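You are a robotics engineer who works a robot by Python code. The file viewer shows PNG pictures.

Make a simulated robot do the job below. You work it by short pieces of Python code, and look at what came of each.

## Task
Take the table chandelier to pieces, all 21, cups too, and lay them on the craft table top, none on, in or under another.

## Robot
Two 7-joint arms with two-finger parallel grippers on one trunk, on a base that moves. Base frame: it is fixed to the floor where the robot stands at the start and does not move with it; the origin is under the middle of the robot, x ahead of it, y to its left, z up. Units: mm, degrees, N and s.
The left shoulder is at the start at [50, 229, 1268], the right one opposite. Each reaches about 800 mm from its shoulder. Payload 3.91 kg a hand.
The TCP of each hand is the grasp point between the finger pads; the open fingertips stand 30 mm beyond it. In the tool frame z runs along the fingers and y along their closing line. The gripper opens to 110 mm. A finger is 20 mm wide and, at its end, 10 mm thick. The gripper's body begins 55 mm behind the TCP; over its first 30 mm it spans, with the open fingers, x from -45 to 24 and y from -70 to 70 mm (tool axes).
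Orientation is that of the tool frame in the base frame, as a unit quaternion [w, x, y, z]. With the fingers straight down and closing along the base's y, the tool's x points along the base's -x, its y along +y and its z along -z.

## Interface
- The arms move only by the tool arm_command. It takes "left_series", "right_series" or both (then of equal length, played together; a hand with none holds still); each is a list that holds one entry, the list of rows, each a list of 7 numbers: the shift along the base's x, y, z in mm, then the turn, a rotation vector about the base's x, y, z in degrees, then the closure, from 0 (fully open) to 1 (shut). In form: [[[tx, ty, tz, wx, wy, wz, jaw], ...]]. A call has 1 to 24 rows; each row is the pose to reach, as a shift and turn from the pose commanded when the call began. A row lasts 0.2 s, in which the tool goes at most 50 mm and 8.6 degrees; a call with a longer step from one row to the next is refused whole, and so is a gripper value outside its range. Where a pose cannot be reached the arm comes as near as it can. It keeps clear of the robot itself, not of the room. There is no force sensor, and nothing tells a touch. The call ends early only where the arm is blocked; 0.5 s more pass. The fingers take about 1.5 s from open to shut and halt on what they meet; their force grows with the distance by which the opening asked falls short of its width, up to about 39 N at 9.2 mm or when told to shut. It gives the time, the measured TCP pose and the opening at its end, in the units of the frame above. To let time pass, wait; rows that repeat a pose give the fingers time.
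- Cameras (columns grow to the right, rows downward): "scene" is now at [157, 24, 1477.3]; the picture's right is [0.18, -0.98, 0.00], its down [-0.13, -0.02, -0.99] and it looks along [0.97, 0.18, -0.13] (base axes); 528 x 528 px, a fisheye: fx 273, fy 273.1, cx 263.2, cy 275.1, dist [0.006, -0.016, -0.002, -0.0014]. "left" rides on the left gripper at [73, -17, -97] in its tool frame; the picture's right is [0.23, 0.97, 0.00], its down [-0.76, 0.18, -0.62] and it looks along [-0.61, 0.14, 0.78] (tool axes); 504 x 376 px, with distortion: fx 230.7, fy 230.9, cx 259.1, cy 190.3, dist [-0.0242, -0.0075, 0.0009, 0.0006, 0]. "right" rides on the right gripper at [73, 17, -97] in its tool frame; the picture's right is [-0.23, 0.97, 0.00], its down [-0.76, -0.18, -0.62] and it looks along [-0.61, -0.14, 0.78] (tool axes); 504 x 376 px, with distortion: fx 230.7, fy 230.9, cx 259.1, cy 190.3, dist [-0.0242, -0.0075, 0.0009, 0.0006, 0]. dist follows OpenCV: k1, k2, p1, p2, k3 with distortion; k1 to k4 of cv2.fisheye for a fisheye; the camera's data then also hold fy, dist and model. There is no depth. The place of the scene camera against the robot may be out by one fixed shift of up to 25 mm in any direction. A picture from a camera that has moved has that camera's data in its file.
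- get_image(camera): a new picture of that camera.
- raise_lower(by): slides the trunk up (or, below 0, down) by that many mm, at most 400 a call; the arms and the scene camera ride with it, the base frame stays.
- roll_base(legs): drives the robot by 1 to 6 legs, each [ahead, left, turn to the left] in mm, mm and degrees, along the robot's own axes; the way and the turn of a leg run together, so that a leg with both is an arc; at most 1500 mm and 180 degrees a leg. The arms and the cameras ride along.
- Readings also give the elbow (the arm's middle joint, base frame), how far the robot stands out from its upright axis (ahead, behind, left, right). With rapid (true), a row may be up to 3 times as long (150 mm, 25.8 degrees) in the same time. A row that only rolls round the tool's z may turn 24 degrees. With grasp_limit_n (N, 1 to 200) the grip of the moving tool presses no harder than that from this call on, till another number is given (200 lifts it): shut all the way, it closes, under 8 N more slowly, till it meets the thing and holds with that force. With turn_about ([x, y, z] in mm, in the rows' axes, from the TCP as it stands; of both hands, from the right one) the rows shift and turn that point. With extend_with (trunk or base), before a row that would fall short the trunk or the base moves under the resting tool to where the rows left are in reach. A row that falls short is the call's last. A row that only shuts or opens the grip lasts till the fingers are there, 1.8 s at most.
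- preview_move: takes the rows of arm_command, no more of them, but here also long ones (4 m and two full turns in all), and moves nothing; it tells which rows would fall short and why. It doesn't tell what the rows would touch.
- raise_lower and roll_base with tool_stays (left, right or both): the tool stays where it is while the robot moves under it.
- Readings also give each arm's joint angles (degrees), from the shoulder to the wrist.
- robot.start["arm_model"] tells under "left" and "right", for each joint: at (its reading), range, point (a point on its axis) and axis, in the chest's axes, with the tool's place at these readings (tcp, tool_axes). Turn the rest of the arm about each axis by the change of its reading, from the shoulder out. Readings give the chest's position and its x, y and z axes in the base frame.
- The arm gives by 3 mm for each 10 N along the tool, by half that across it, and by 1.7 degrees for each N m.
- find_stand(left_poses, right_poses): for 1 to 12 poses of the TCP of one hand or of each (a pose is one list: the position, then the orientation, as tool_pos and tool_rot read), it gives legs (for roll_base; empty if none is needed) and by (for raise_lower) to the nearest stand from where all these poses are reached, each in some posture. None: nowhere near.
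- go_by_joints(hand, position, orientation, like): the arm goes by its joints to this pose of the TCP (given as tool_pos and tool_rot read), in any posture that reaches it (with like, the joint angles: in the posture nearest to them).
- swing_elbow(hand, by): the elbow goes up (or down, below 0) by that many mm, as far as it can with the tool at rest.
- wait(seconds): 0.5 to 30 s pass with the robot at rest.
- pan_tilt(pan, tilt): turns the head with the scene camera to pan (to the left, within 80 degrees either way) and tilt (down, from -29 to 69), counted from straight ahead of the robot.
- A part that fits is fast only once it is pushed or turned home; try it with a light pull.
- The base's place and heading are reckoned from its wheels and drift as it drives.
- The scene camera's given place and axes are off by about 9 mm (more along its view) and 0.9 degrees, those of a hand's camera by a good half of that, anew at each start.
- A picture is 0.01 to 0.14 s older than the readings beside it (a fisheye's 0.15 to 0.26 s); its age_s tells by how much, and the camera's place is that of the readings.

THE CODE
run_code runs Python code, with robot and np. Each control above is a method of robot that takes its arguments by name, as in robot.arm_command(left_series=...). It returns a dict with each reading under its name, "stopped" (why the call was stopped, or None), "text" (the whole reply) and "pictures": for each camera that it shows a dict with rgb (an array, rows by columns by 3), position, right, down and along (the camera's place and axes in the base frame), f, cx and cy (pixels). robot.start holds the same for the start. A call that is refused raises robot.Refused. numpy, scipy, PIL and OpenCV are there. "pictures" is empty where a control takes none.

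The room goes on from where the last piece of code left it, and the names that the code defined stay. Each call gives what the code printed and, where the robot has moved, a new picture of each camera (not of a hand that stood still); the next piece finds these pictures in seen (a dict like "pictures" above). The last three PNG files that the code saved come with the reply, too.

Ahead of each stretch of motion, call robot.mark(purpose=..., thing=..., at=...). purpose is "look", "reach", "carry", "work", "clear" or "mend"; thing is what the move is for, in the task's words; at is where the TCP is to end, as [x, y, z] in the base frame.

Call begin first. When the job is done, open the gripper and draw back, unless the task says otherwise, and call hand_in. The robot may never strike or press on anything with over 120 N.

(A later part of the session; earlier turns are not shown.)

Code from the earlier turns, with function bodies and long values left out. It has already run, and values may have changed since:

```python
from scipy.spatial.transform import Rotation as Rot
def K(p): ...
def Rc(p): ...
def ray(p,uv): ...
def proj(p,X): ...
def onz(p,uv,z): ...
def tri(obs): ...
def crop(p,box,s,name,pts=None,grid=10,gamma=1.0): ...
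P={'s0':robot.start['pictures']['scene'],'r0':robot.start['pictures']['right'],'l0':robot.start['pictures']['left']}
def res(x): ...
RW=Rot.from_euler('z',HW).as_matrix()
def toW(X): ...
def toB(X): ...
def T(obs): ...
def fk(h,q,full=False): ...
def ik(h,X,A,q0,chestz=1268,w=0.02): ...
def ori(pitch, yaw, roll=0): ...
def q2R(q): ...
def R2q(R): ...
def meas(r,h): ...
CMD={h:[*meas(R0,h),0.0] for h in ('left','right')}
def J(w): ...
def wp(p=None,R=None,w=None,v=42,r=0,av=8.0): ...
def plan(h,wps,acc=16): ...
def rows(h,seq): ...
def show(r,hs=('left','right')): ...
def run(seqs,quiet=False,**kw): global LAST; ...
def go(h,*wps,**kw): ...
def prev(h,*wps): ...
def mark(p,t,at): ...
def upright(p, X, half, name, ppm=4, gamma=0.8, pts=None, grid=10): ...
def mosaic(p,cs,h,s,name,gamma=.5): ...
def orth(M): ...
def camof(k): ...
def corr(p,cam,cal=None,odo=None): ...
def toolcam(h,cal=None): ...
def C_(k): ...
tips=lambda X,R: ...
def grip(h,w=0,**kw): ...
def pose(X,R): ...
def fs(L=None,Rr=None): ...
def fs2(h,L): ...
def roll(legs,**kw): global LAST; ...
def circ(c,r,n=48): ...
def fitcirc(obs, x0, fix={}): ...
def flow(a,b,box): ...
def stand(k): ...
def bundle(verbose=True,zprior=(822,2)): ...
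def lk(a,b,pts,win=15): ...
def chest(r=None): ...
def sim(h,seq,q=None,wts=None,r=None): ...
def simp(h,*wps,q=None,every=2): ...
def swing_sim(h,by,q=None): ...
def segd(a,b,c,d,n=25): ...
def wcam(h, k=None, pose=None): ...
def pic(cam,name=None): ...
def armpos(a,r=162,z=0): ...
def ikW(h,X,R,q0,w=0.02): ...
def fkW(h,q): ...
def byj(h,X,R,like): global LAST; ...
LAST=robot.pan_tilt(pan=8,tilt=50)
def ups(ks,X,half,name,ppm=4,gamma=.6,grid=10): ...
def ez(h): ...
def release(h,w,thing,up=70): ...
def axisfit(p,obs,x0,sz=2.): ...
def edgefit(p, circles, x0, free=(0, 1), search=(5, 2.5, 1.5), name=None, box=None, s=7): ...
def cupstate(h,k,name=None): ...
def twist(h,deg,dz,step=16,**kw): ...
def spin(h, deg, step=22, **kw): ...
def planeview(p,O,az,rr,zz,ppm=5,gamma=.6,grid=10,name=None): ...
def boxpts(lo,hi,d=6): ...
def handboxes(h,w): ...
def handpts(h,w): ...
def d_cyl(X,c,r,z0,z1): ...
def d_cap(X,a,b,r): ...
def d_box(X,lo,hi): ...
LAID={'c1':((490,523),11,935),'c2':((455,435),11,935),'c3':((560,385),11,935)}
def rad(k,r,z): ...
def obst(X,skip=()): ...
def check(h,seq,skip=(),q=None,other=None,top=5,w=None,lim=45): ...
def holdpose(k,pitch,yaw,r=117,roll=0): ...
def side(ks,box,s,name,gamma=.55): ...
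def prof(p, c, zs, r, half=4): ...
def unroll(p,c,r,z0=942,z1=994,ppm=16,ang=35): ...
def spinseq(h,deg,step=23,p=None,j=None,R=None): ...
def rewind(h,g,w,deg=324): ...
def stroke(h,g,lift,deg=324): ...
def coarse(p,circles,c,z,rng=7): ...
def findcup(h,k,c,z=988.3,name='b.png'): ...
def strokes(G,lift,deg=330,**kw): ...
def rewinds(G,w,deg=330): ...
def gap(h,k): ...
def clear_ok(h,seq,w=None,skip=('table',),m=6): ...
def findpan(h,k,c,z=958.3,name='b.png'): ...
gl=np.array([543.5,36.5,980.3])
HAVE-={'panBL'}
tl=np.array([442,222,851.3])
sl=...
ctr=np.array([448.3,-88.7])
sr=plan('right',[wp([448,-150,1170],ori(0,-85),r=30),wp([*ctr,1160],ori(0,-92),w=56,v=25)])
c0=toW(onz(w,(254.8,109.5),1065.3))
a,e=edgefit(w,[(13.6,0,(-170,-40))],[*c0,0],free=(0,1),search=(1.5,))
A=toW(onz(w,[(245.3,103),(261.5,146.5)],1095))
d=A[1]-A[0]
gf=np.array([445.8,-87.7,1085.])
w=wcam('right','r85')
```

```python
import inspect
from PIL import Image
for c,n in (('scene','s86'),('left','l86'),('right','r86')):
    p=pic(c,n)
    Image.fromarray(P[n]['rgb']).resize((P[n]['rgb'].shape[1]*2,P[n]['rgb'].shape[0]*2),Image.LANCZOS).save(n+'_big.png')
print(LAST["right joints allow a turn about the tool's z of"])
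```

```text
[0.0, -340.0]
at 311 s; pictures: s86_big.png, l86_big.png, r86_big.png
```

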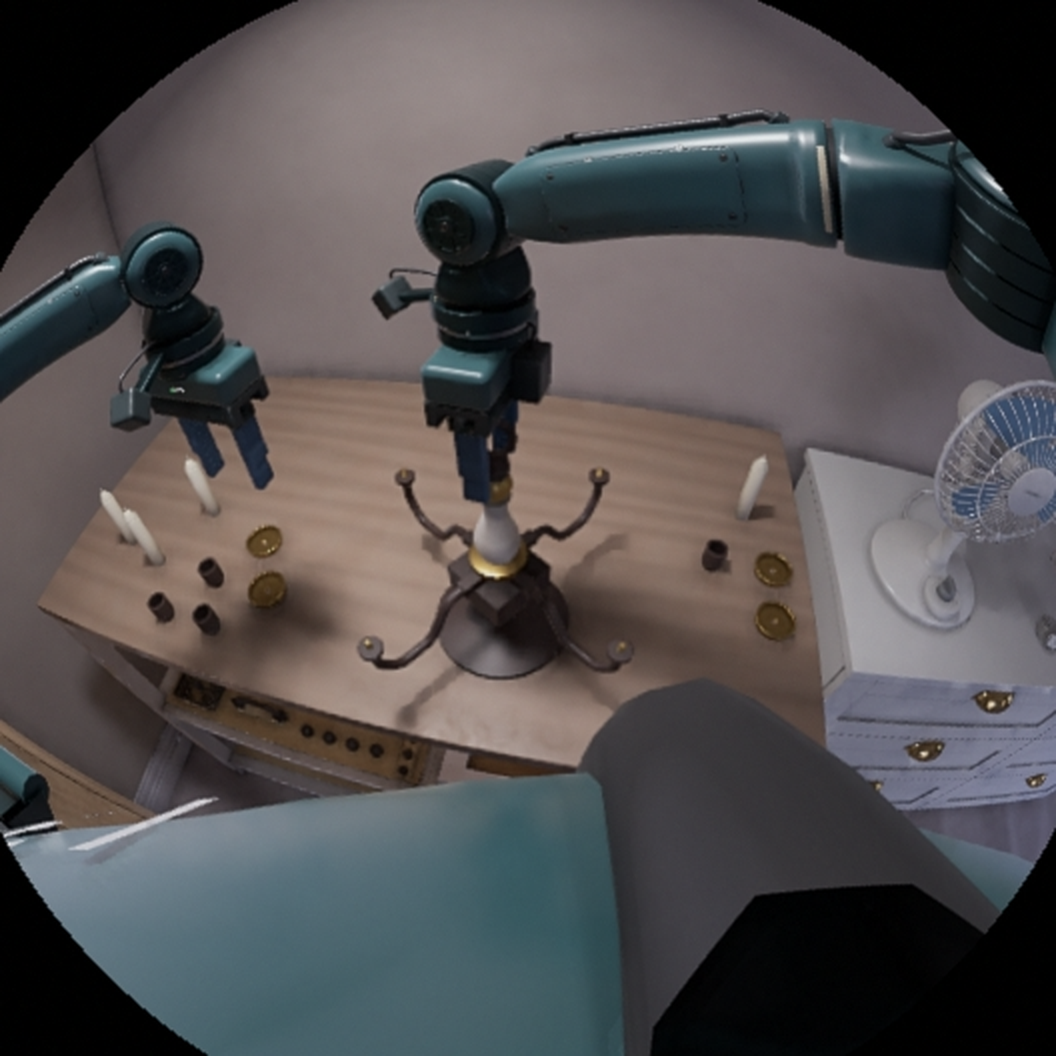

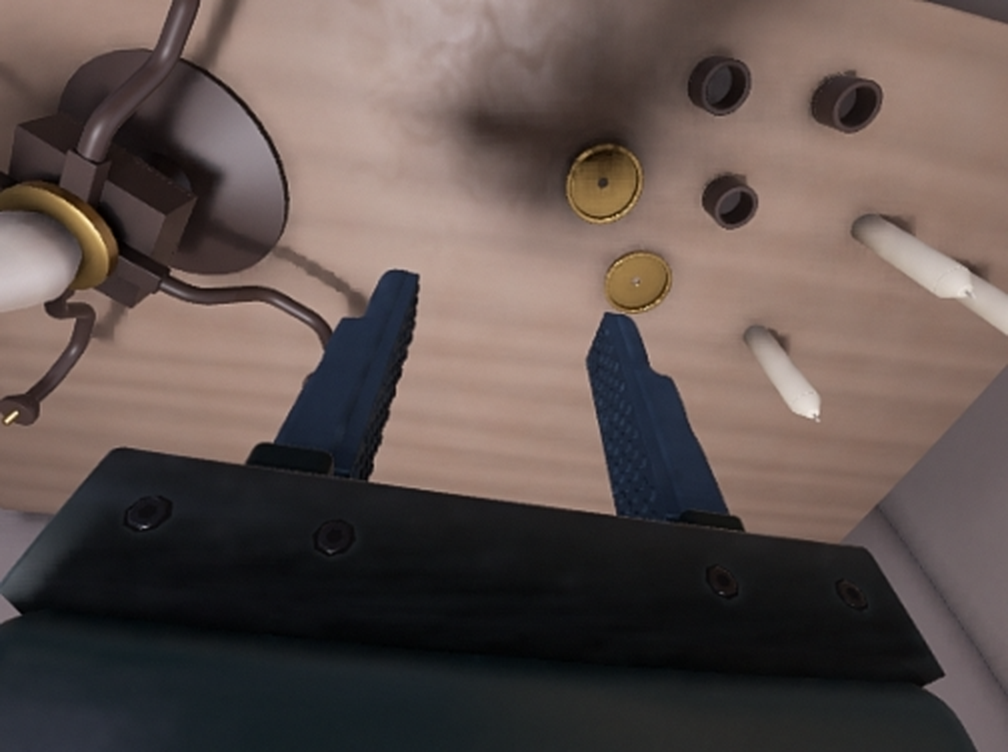

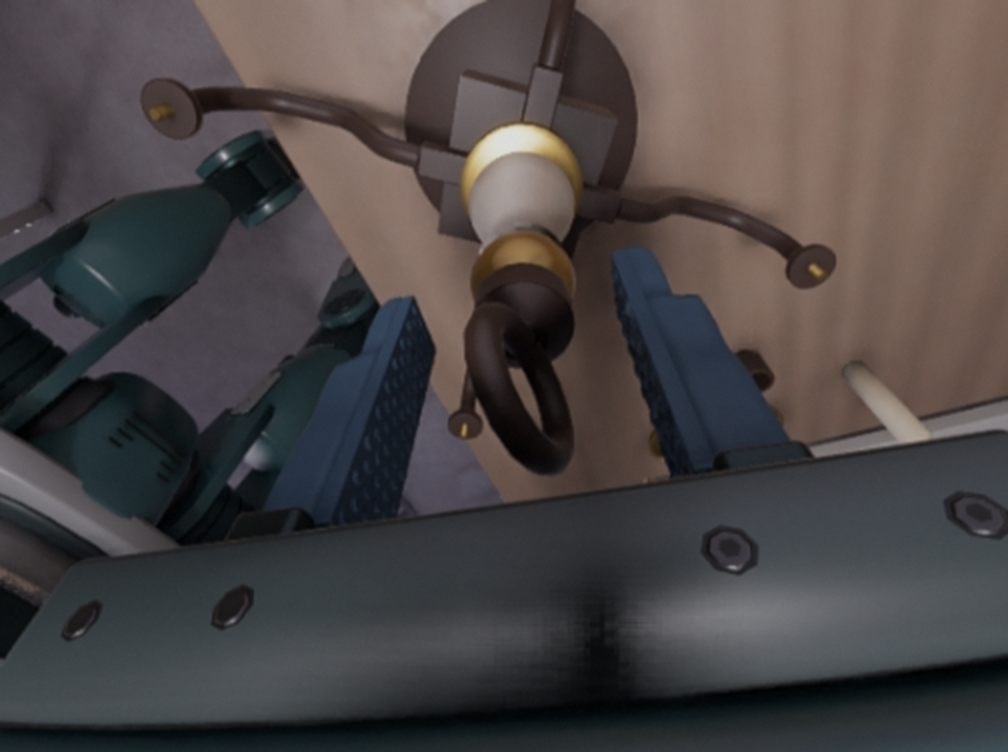

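```python
gf=np.array([446.8,-88.8,1085.5])
mark('work','finial of the chandelier',gf)
R=CMD['right'][1]
run({'right':[[gf,R,J(40)],[gf,R,1.0]]},grasp_limit_n=200)
pic('right','r87'); pic('scene','s87')
w0=LAST['right_width']
if 23<w0<29:
    run({'right':spinseq('right',60,step=15,j=1.0)})
    pic('right','r88'); pic('scene','s88'); pic('left','l88')
    side(['s87','s88'],(160,180,340,360),4,'a.png')
```

```text
right W [ 447.2  -89.3 1084.8] err [ 0.4 -0.5 -0.7] rot err [ 0.   0.  -0.1] w 27.3 q [ 106.   -6. -113.   71.  114.  -73.  170.] elb [ 329. -355. 1356.]
t 311.9 chest 1272.9 stopped None
right W [ 447.4  -89.3 1085. ] err [ 0.6 -0.5 -0.5] rot err [-0.1 -0.1 -0. ] w 27.3 q [ 103.   -4. -108.   71.  108.  -77.  111.] elb [ 331. -363. 1337.]
t 313.3 chest 1272.6 stopped None
at 313 s; pictures: scene, right, a.png
```

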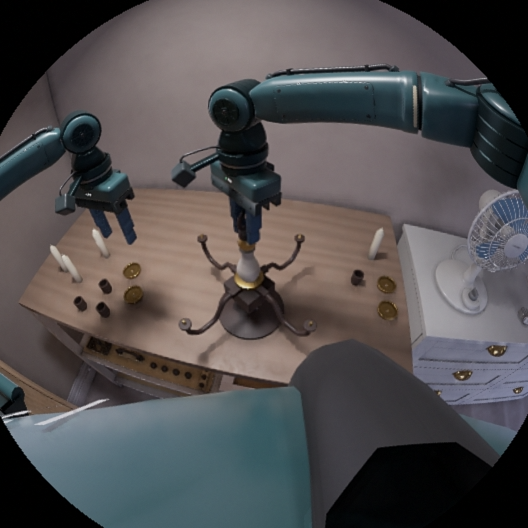

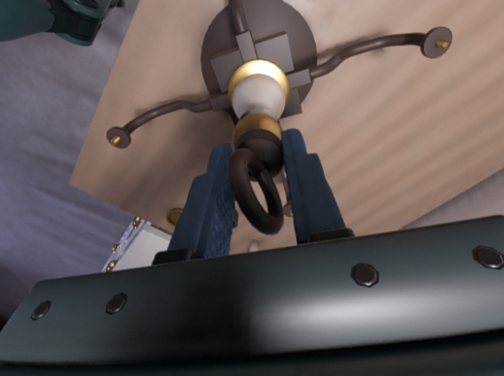

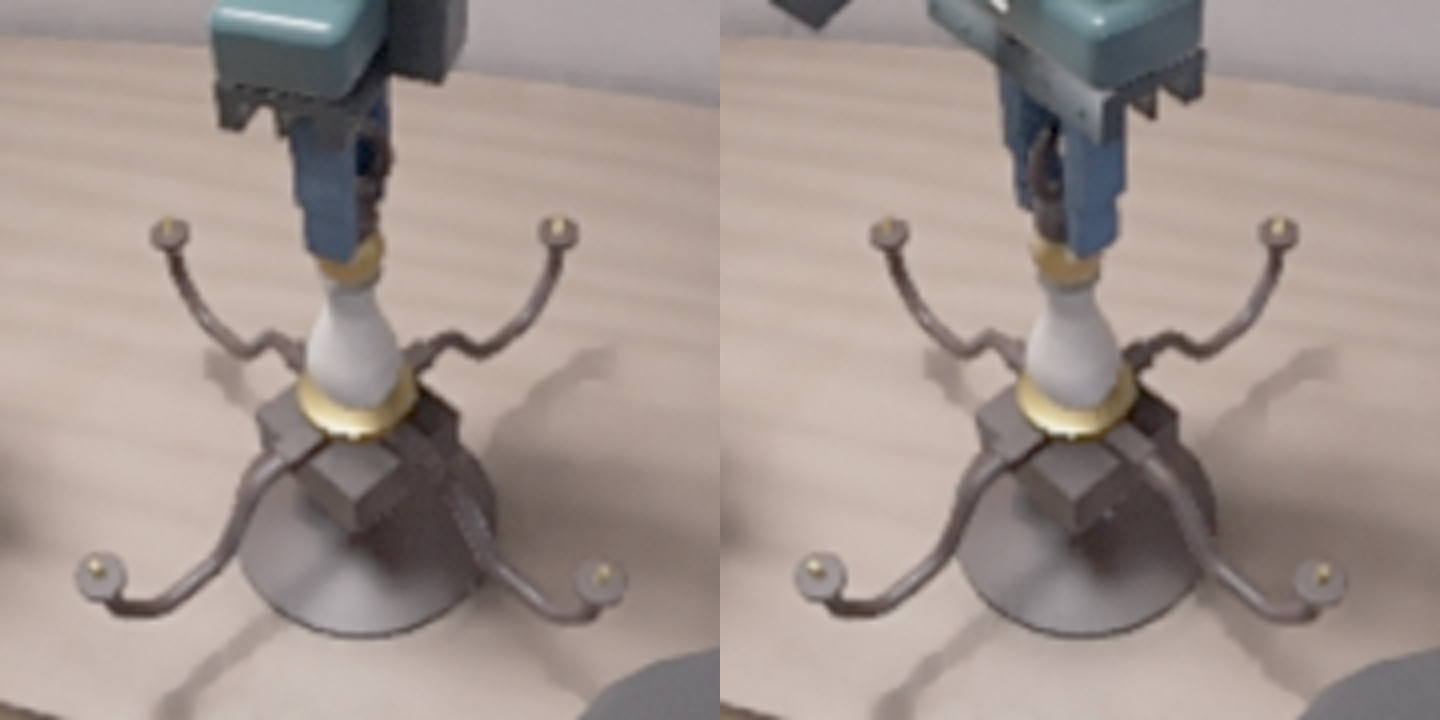

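```python
gf=np.array([447.2,-89.2,1085.5])
S=spinseq('right',277,p=gf,j=1.0)
for i,s in enumerate(S): s[0]=gf+[0,0,min(1,(i+1)/6)*4.5]
run({'right':S})
print(ez('right'),LAST["right joints allow a turn about the tool's z of"])
pic('right','r89'); pic('scene','s89'); pic('left','l89')
side(['r87','r89'],(180,40,340,260),4,'a.png')
```

```text
right W [ 447.5  -88.8 1085.5] err [ 0.3  0.4 -4.5] rot err [-0.2  0.3  0.4] w 27.3 q [  94.   -3.  -95.   71.   96.  -87. -164.] elb [ 340. -368. 1293.]
t 316.5 chest 1273.3 stopped None
-4.499999999999773 [340.0, 0.0]
at 316 s; pictures: scene, right, a.png
```

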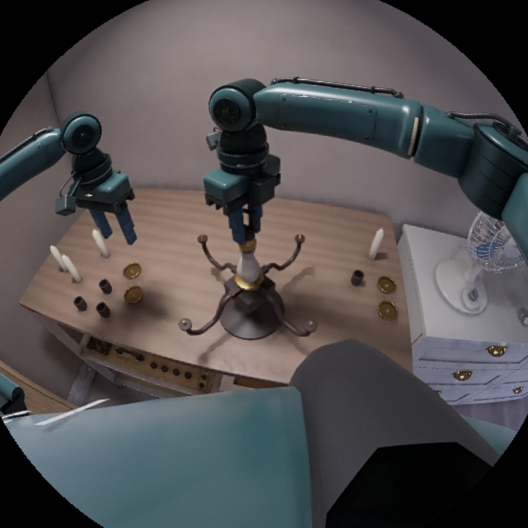

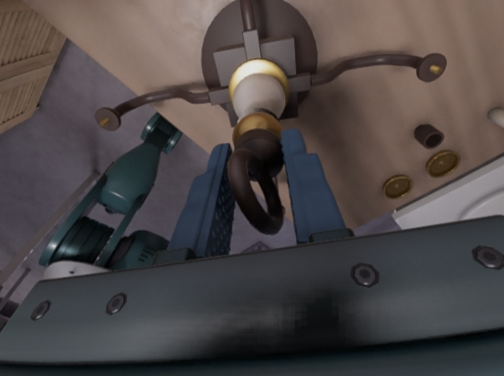

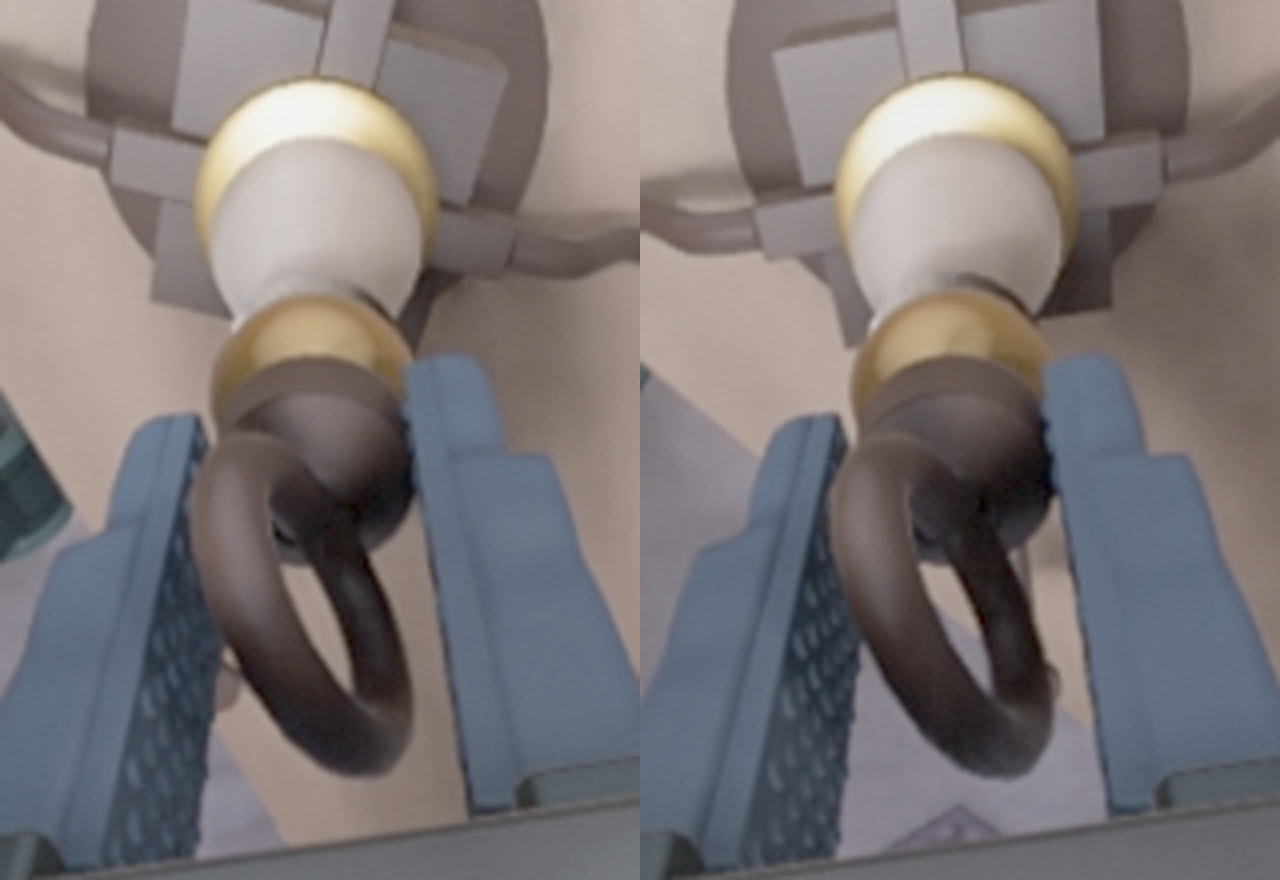

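```python
def fin_cycle(D,S_,z0,lift=4.5):
    g=np.array([gf[0],gf[1],z0]); R=CMD['right'][1]
    seq=[[g,R,J(50)]]
    seq=[[g,R,1.0],[g,R,J(52)]]+spinseq('right',-D,p=g,j=J(52))
    run({'right':seq},quiet=True)
    R=CMD['right'][1]
    run({'right':[[g,R,1.0]]},quiet=True)
    w=LAST['right_width']
    if not 25<w<29.5: 
        print('width',w); raise RuntimeError('grip')
    S=spinseq('right',S_,p=g,j=1.0)
    for i,s in enumerate(S): s[0]=g+[0,0,min(1,(i+1)/8)*lift]
    run({'right':S})
    return ez('right')
tot=337
e=fin_cycle(337,337,1086.2); tot+=337; print(tot,e)
pic('right','r90')
if e<-2:
    e=fin_cycle(337,337,1087.2); tot+=337; print(tot,e)
    pic('right','r91')
    side(['r89','r90','r91'],(180,40,340,260),3,'a.png')
```

```text
right W [ 448.9  -89.2 1087. ] err [ 1.7 -0.  -3.7] rot err [-0.1 -0.1 -0. ] w 26.6 q [  94.   -3.  -94.   71.   95.  -87. -164.] elb [ 341. -367. 1293.]
t 325.2 chest 1273.8 stopped None
674 -3.699999999999818
right W [ 447.6  -91.3 1089.4] err [ 0.4 -2.1 -2.3] rot err [-0.1 -0.1 -0. ] w 26.7 q [  94.   -3.  -94.   71.   94.  -88. -164.] elb [ 342. -372. 1288.]
t 334.0 chest 1272.1 stopped None
1011 -2.299999999999727
at 334 s; pictures: scene, a.png
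```

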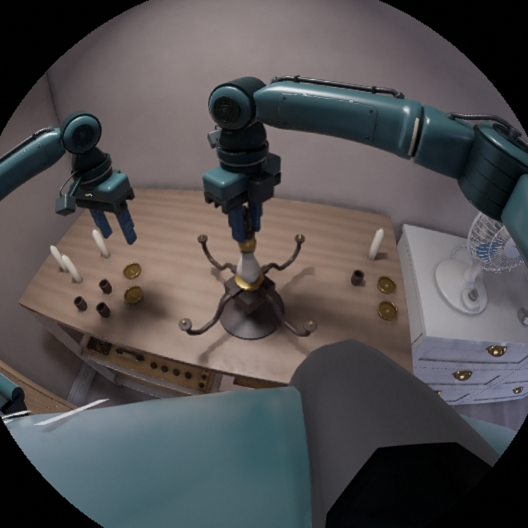

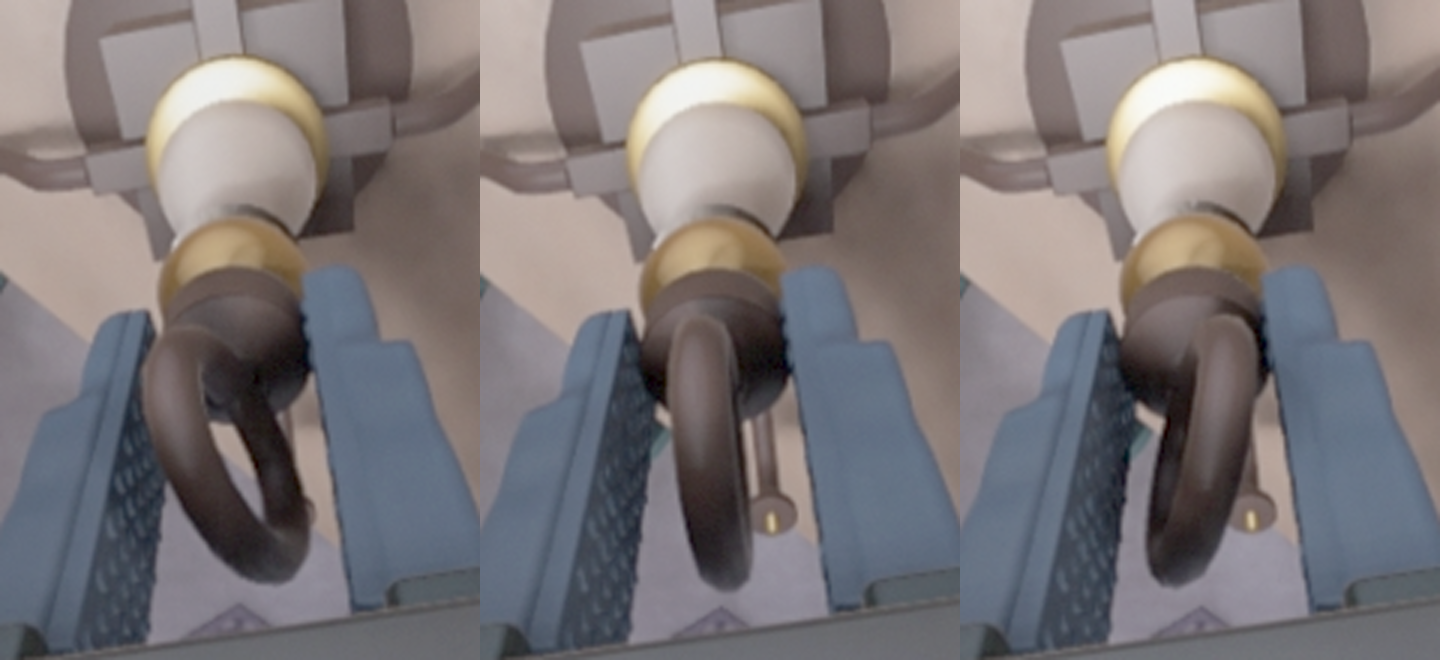

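```python
def shift_est(h,a,b,pts,zs):
    A=wcam(h,a); X=np.array([onz(A,np.array(u,float),z) for u,z in zip(pts,zs)]); d=lk(a,b,pts,win=17)
    from scipy.optimize import least_squares
    def f(t):
        B=dict(A); B['position']=A['position']+RW@t[:3]
        Rr=Rot.from_rotvec(t[3:]).as_matrix()
        for k in('right','down','along'): B[k]=Rr@A[k]
        return np.r_[(proj(B,X)-np.array(pts)-d).ravel(),t[3:]/np.radians(.15)*.2]
    s=least_squares(f,np.zeros(6),loss='soft_l1',f_scale=.3); return s.x[:3].round(2),np.degrees(s.x[3:]).round(2),np.abs(s.fun).mean().round(2)
pts=[(214,53),(209,98),(310,78),(291,41),(243,32),(107,118),(431,67),(397,186),(440,163),(428,137),(258,113),(258,60),(236,128),(276,122),(163,133),(203,55)]
zs=[923,936,936,923,936,947,947,830,830,850,1042,938,1040,1042,100,825]
print(shift_est('right','r89','r90',pts,zs)); print(shift_est('right','r90','r91',pts,zs)); print(shift_est('right','r89','r91',pts,zs))
pic('scene','s91')
side(['s87','s89','s91'],(225,200,275,290),9,'a.png',gamma=.6)
```

```text
(array([ 0.1, -0. ,  1.5]), array([-0. , -0.3, -0.3]), np.float64(0.1))
(array([0.1, 0. , 1.3]), array([-0.,  0.,  0.]), np.float64(0.09))
(array([ 0.2, -0. ,  2.9]), array([-0. , -0.2, -0.3]), np.float64(0.14))
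at 334 s; pictures: a.png
```

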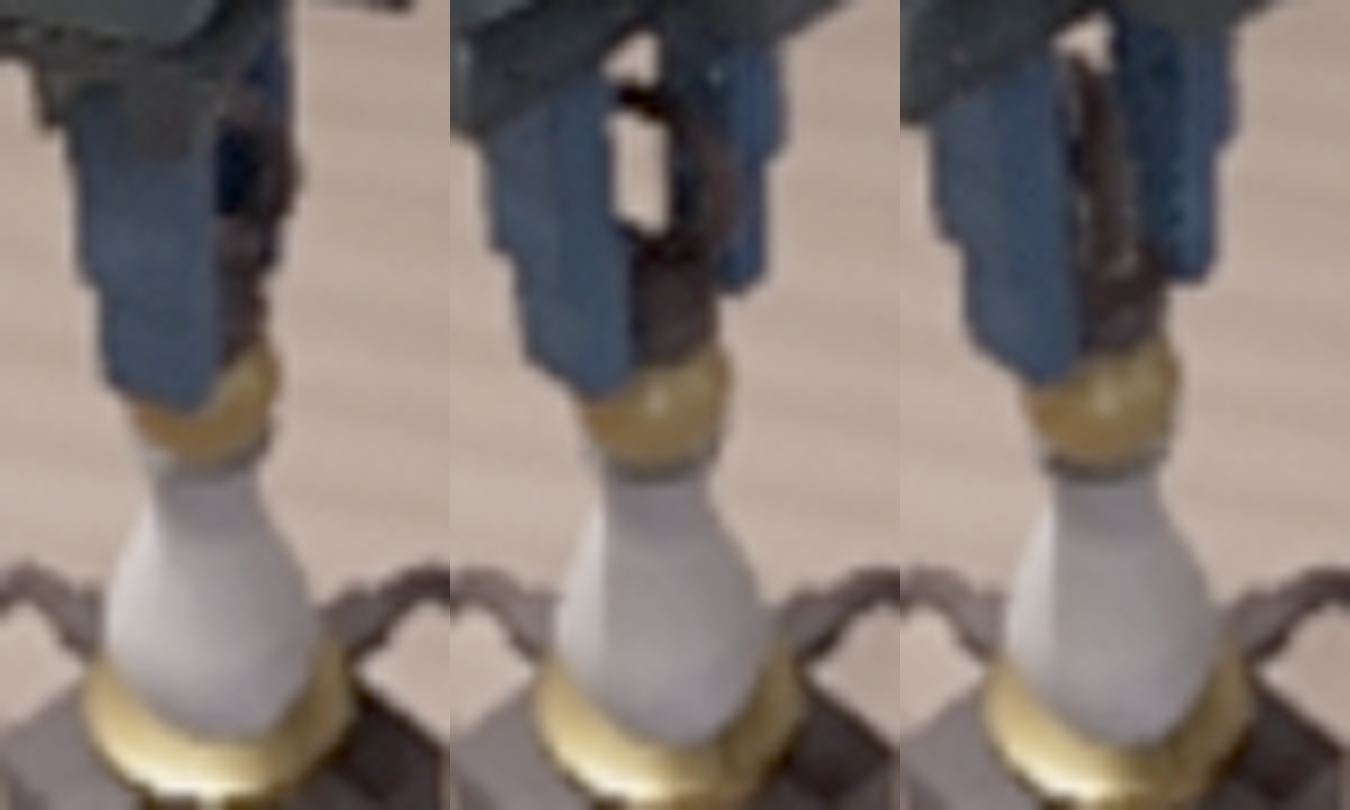

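```python
e=fin_cycle(243,243,1088.0,lift=5.5); tot+=243; pic('right','r92'); s=shift_est('right','r91','r92',pts,zs); print(tot,e,s)
if s[0][2]<3.5:
    e=fin_cycle(337,337,1088.6,lift=5.5); tot+=337; pic('right','r93'); s=shift_est('right','r92','r93',pts,zs); print(tot,e,s)
    side(['r91','r92','r93'],(180,40,340,260),3,'a.png')
else: side(['r91','r92'],(180,40,340,260),3,'a.png')
```

```text
right W [ 447.6  -89.7 1090.6] err [ 0.4 -0.5 -2.9] rot err [ 0.  0. -0.] w 26.6 q [  93.   -3.  -93.   71.   94.  -88. -164.] elb [ 342. -372. 1291.]
t 341.1 chest 1274.1 stopped None
1254 -2.8999999999998636 (array([-0. ,  0.4,  0.8]), array([-0. , -0.2, -0. ]), np.float64(0.09))
right W [ 446.5  -89.5 1093.7] err [-0.7 -0.3 -0.4] rot err [-0.2 -0.1  0.2] w 26.9 q [  93.   -3.  -93.   71.   94.  -88. -164.] elb [ 341. -369. 1291.]
t 349.9 chest 1274.0 stopped None
1591 -0.3999999999996362 (array([0.2, 0.3, 4.3]), array([-0.1,  0.4,  0. ]), np.float64(0.19))
at 350 s; pictures: scene, right, a.png
```

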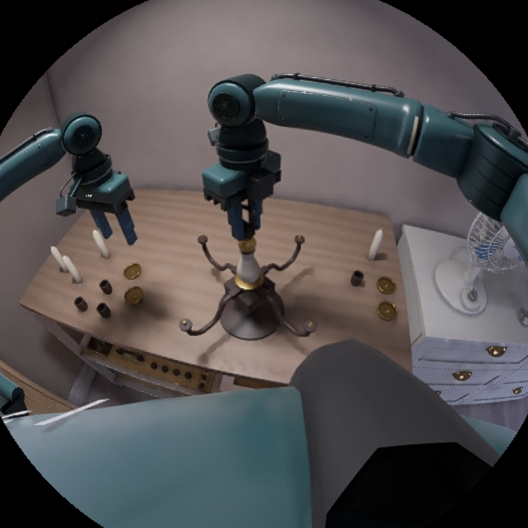

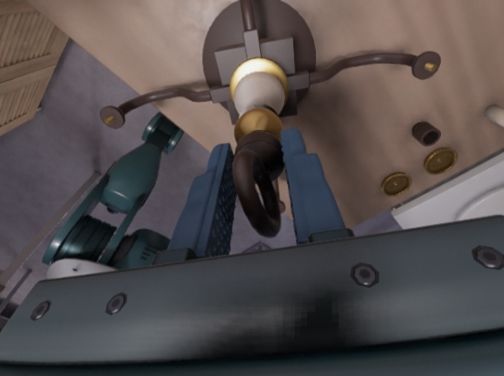

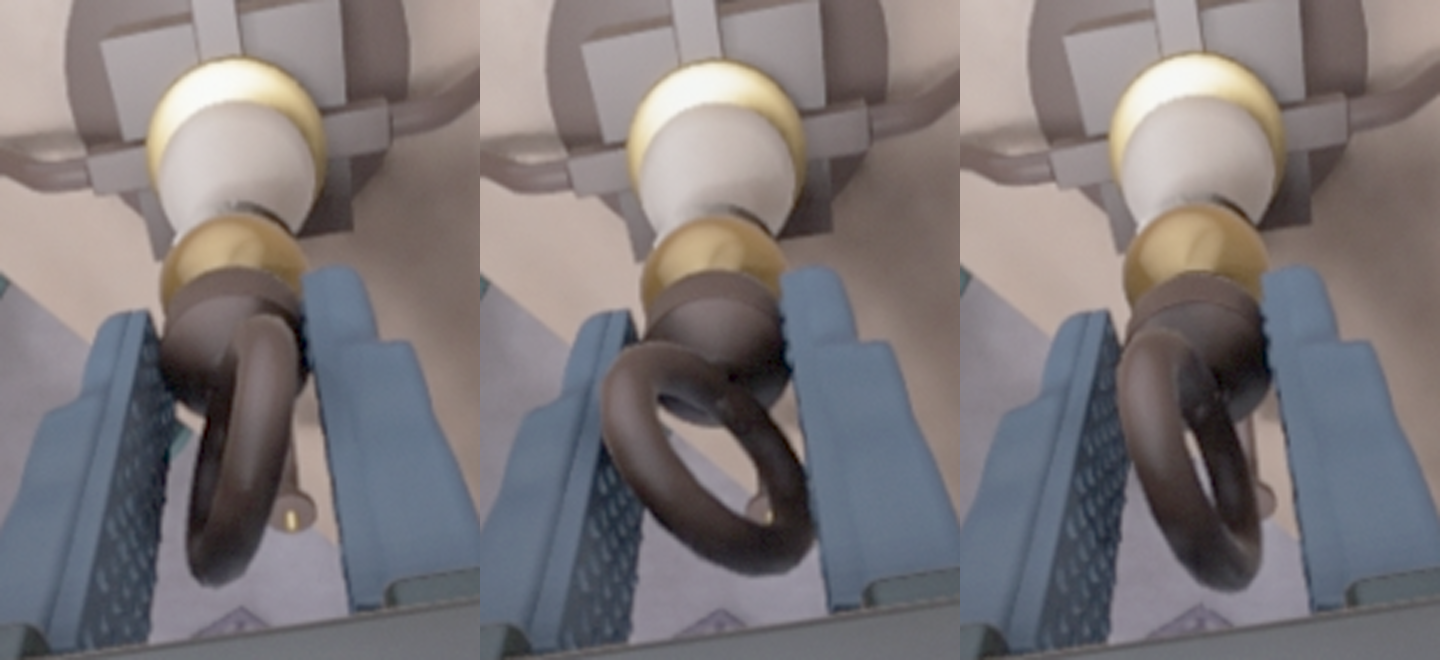

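```python
mark('carry','finial of the chandelier',[325,-420,851])
run({'right':plan('right',[wp([gf[0],gf[1],1106],v=10)])})
if ez('right')>-3.5:
    go('right',wp([gf[0],gf[1],1135],v=25))
pic('right','r94'); pic('scene','s94'); pic('left','l94')
crop(P['r94'],(180,30,340,250),5,'a.png',gamma=.6)
crop(P['s94'],(200,170,300,320),7,'b.png',gamma=.6)
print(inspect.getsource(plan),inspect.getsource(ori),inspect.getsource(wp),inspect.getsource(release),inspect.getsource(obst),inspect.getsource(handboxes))
```

```text
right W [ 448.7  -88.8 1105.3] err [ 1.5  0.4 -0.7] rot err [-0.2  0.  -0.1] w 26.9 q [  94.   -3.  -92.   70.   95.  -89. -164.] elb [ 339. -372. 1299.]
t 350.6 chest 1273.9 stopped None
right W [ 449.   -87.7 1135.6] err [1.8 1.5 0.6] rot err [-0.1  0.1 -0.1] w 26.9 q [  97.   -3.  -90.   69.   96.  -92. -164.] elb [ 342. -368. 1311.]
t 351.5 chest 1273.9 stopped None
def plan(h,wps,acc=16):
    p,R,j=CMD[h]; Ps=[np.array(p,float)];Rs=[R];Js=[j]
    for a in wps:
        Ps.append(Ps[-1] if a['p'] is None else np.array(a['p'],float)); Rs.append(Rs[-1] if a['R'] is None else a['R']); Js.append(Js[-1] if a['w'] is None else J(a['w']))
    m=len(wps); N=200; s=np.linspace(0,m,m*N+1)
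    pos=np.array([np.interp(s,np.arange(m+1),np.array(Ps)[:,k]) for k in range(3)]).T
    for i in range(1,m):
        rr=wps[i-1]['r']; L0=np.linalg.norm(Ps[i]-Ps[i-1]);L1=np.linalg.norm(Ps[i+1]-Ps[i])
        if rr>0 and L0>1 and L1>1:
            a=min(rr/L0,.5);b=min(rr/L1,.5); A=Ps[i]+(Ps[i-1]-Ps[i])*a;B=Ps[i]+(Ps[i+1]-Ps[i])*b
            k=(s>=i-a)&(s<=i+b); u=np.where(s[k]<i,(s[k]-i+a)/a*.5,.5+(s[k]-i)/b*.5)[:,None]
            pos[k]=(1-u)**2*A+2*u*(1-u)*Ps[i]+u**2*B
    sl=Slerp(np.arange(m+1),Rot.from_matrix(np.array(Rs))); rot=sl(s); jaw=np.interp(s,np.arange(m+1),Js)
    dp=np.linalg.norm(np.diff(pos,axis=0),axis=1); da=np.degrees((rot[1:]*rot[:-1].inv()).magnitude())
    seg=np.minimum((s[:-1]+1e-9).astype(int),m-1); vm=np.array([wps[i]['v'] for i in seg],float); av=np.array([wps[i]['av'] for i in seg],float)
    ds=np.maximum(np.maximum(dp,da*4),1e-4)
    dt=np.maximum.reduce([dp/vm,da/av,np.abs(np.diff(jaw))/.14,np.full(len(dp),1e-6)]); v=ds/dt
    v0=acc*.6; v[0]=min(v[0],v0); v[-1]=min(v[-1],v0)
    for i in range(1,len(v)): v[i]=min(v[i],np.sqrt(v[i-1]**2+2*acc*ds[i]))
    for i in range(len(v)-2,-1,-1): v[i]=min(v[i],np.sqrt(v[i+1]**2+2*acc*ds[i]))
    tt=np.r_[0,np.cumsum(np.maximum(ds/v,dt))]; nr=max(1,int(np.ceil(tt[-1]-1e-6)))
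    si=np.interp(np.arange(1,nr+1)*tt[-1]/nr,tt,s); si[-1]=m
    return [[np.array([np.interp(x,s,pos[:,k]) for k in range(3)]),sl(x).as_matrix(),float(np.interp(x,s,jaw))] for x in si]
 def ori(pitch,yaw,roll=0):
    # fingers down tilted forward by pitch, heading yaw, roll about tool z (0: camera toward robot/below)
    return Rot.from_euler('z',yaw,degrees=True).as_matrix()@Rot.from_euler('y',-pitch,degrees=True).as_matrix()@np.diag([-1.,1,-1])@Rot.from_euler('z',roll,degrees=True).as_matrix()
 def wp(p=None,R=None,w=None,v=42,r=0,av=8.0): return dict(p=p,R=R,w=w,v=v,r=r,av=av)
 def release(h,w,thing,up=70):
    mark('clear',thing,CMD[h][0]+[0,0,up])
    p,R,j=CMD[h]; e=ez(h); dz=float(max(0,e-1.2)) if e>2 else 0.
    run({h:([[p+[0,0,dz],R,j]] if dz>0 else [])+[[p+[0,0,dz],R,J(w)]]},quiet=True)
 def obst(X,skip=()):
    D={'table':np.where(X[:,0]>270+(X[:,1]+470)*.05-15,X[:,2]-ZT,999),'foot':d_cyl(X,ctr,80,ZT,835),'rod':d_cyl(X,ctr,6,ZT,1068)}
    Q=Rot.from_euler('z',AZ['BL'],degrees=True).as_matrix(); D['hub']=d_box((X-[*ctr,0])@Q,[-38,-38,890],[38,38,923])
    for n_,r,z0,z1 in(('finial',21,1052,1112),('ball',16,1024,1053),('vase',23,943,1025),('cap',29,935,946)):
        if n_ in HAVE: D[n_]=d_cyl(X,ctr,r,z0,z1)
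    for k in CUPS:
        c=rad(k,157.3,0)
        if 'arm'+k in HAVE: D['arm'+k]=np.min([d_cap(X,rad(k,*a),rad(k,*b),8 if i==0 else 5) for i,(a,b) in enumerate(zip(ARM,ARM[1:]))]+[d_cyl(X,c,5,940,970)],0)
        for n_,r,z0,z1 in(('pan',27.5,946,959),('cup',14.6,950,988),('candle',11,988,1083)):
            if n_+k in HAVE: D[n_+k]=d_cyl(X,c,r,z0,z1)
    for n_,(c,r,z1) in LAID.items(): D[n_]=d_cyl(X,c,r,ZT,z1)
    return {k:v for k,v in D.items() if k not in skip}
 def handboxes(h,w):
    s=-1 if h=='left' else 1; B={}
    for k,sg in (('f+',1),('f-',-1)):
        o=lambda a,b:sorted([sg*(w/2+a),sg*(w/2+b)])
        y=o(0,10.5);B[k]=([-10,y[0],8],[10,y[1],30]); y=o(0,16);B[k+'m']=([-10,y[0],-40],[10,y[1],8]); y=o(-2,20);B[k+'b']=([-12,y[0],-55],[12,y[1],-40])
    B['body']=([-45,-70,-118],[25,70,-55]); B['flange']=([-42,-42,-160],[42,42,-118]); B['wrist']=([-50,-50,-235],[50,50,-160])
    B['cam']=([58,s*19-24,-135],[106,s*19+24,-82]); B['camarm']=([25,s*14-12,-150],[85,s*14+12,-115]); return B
at 351 s; pictures: scene, right, a.png, b.png
```

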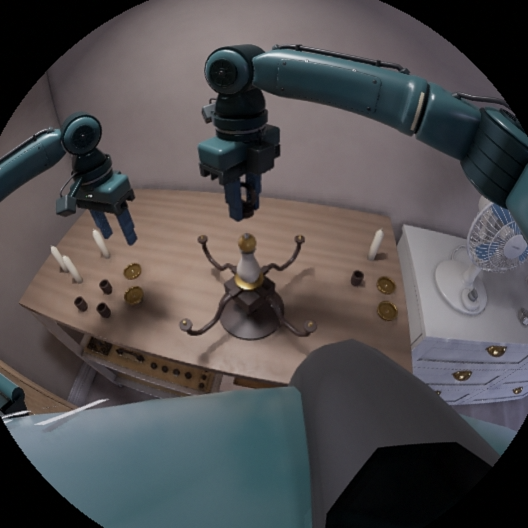

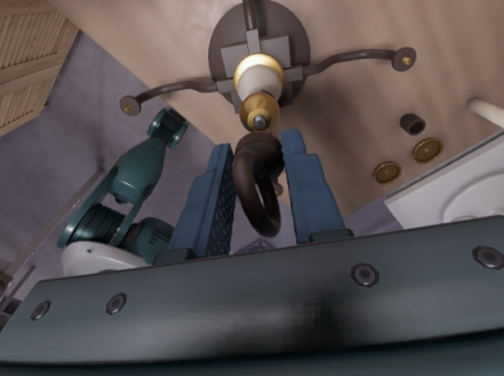

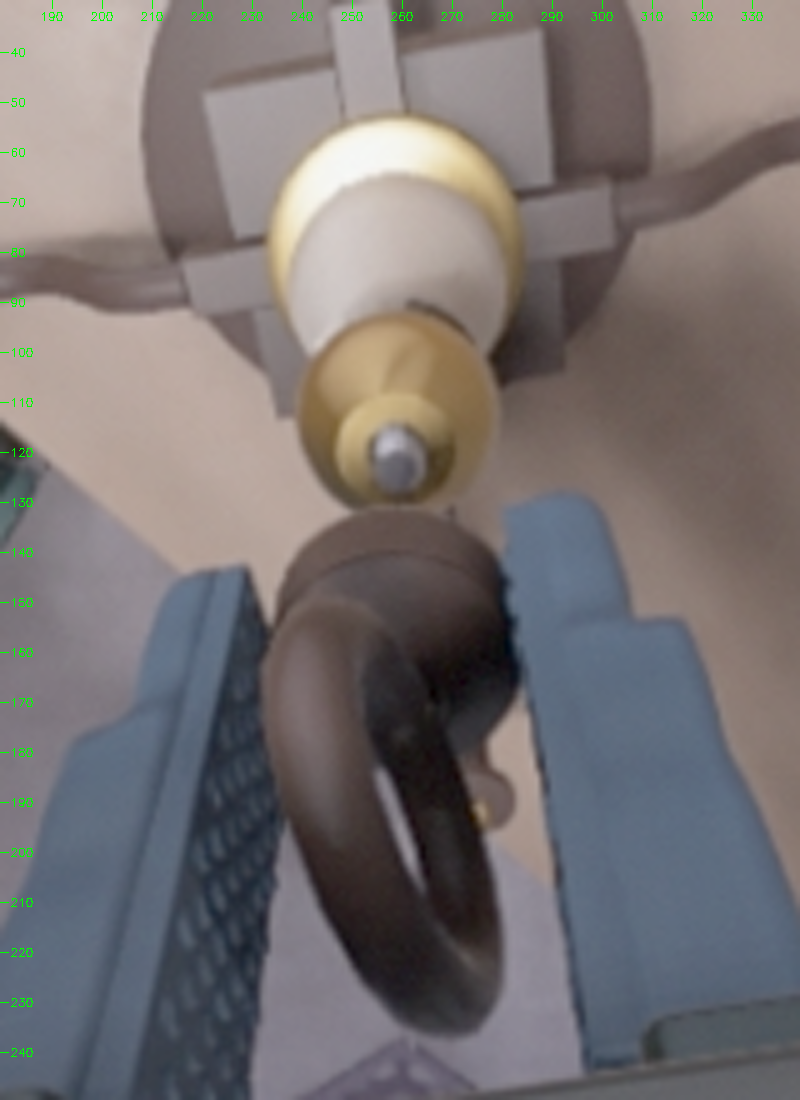

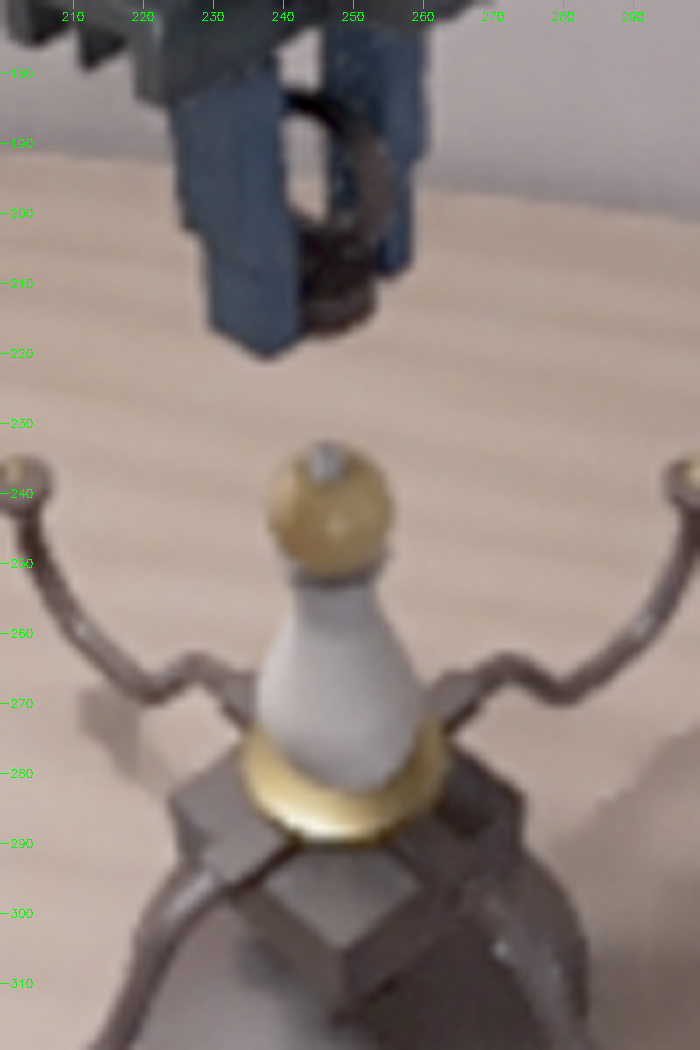

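```python
HAVE.discard('finial')
p94=wcam('right','r94')
for z in (1050,1053,1056,1059,1062):
    print(z,toW(onz(p94,np.array([258.7,122.5]),z)).round(1),toW(onz(p94,np.array([258.3,119.0]),z)).round(1))
spot=np.array([328.,-418,0])
seq=plan('right',[wp([390,-270,1110],ori(0,170),r=90,av=8.3),wp(spot+[0,0,930],ori(0,110),r=50,av=8.3),wp(spot+[0,0,857],ori(0,110),v=25)])
check('right',seq,w=27,skip=('table',))
```

```text
1050 [ 443.   -93.3 1050. ] [ 444.8  -91.1 1050. ]
1053 [ 443.9  -92.4 1053. ] [ 445.7  -90.3 1053. ]
1056 [ 444.8  -91.6 1056. ] [ 446.6  -89.5 1056. ]
1059 [ 445.7  -90.7 1059. ] [ 447.4  -88.7 1059. ]
1062 [ 446.6  -89.8 1062. ] [ 448.3  -87.8 1062. ]
right 20 rows; ik err 0.1 limit margin [73. 22. 36. 22. 67. 23. 13.] end q [  70.   55. -111.  113.   62.  -61.  -43.] elb [ 211. -649. 1200.] wr [ 328. -418. 1047.]
    [('rod', 35.5, 'f-', 1)]
at 351 s; pictures: none, as the robot has not moved
```

```python
mark('carry','finial of the chandelier',spot+[0,0,850])
run({'right':seq})
pic('right','r95')
for z in (851.5,848.5,846.5):
    run({'right':[[spot+[0,0,z],CMD['right'][1],1.0]]},quiet=True); print(z,ez('right'),LAST['right_width'])
    pic('right','r96')
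    if ez('right')>2: break
pic('scene','s96')
side(['r95','r96'],(180,60,340,260),4,'a.png')
```

```text
right W [ 329.  -419.3  856.3] err [ 1.  -1.3 -0.7] rot err [0.  0.1 0.2] w 26.9 q [  71.   55. -113.  112.   62.  -60.  -43.] elb [ 212. -648. 1205.]
t 356.0 chest 1274.8 stopped None
851.5 -0.1999999999998181 26.9
848.5 0.7000000000002728 26.9
846.5 2.700000000000273 26.9
at 357 s; pictures: scene, right, a.png
```

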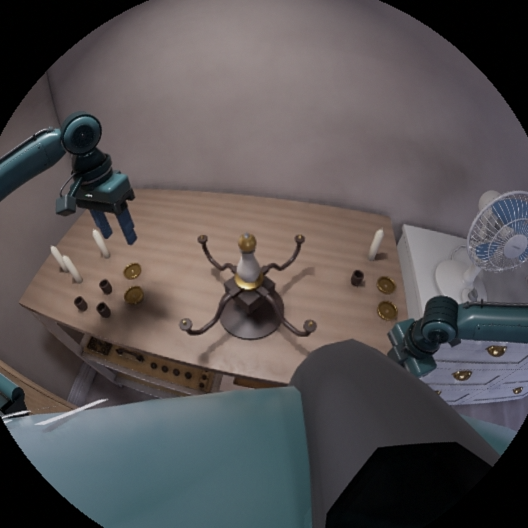

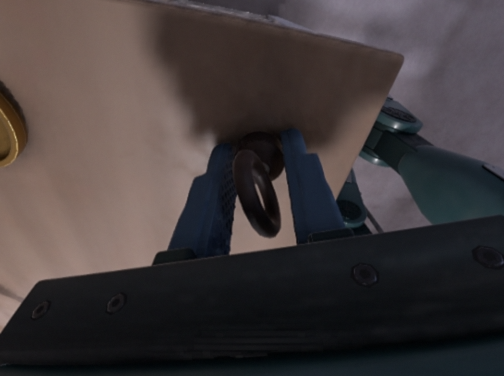

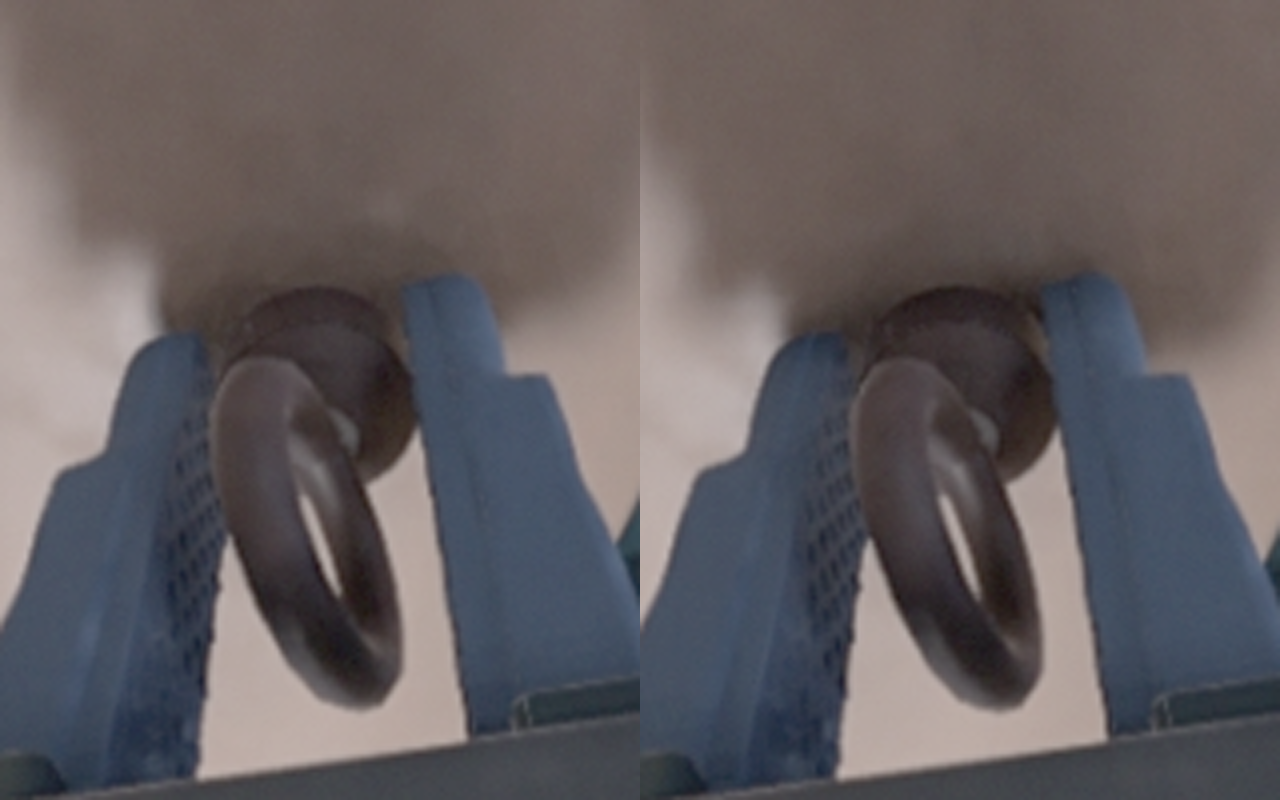

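```python
mark('clear','finial of the chandelier',spot+[0,0,935])
R=CMD['right'][1]
run({'right':[[spot+[0,0,850.3],R,1.0],[spot+[0,0,850.3],R,J(48)]]},quiet=True)
go('right',wp(spot+[0,0,925],v=30))
pic('right','r97'); LAID['finial_']=((328,-418),21,878)
crop(P['r97'],(180,30,340,250),4,'a.png',gamma=.6)
sR=plan('right',[wp([345,-370,1010],ori(10,80),r=50),wp([385,-275,1065],ori(30,38),w=52)])
sL=plan('left',[wp([435,40,1125],ori(0,-20),r=60),wp([447,-89,1112],ori(0,-30),w=52)])
check('right',sR,other=sL[-1]); check('left',sL,other=sR[-1])
```

```text
right W [ 329.  -417.1  926.1] err [1.  0.9 1.1] rot err [-0.2 -0.1  0.2] w 48.0 q [  78.   60. -109.  121.   68.  -69.  -44.] elb [ 201. -663. 1232.]
t 359.4 chest 1274.8 stopped None
right 11 rows; ik err 0.0 limit margin [ 87.  72.  40.  13.  84.  45. 123.] end q [ 81.  49. -91. 131.  59. -67.  49.] elb [ 248. -627. 1242.] wr [ 310. -333. 1230.]
    [('finial_', 27.8, 'f+', 0)]
left 8 rows; ik err 0.2 limit margin [ 77.  51.  58.  37.  71.  21. 134.] end q [ 92.  28. -88.  96.  92. -93.  38.] elb [ 316.  181. 1287.] wr [ 447.  -89. 1302.]
    [('rod', 17.5, 'f-', 6), ('ball', 30.4, 'f+', 7)]
at 359 s; pictures: scene, right, a.png
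```

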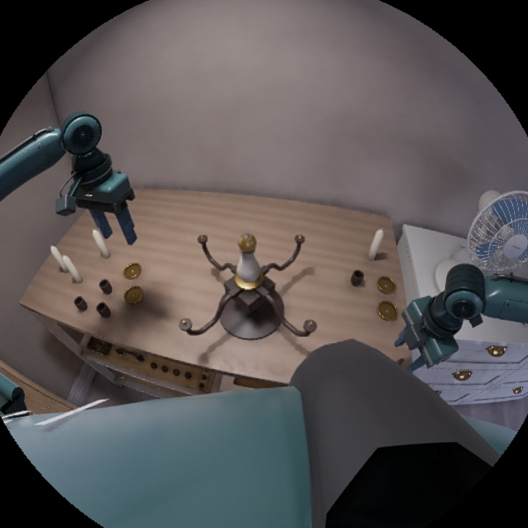

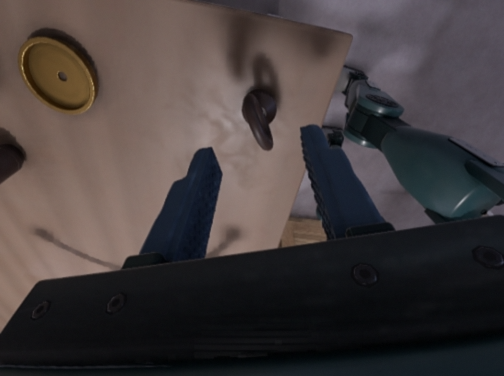

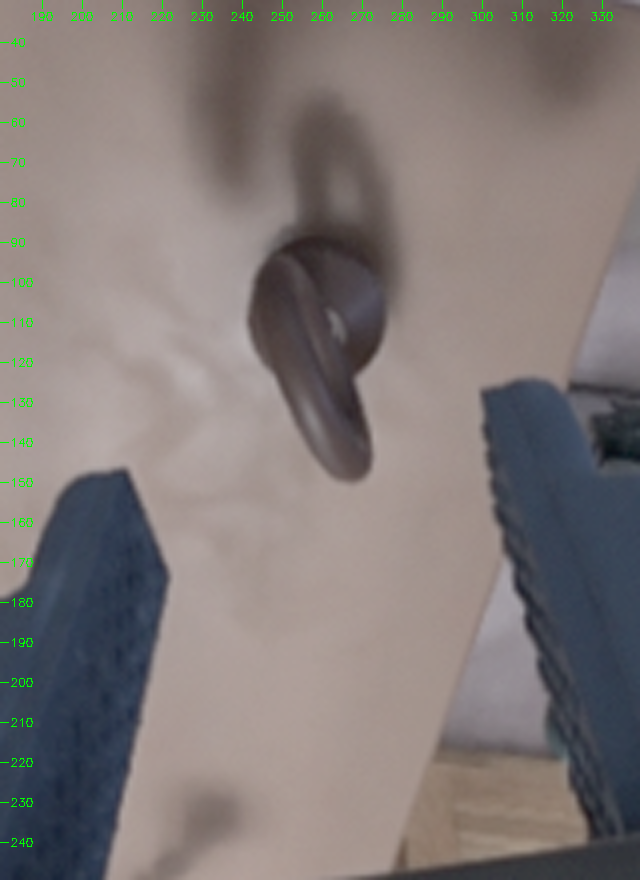

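```python
mark('reach','ball of the chandelier stem',[447,-89,1058])
run({'left':sL,'right':sR})
pic('left','l98');pic('right','r98');pic('scene','s98')
pl=wcam('left','l98'); pr=wcam('right','r98')
def ringpts(c,r,z,n=24): a=np.linspace(0,2*np.pi,n,endpoint=False); return np.array([toB([c[0]+r*np.cos(t),c[1]+r*np.sin(t),z]) for t in a])
c=(447,-89)
crop(P['l98'],(200,40,320,170),7,'a.png',pts=np.vstack([proj(pl,ringpts(c,9,1055.5)),proj(pl,ringpts(c,4,1063,12)),proj(pl,ringpts(c,29,937))]),gamma=.6)
print(proj(pr,toB([447,-89,1000])))
```

```text
left W [ 448.3  -89.9 1114.2] err [ 1.3 -0.9  2.2] rot err [0.2 0.1 0.4] w 52.4 q [ 92.  28. -88.  96.  92. -94.  38.] elb [ 313.  178. 1290.]
right W [ 385.8 -277.  1064. ] err [ 0.8 -2.  -1. ] rot err [ 0.  -0.1 -0.1] w 51.8 q [ 82.  50. -92. 131.  59. -66.  48.] elb [ 249. -632. 1245.]
t 362.5 chest 1274.8 stopped None
[371.3 167.1]
at 362 s; pictures: scene, right, left, a.png
```

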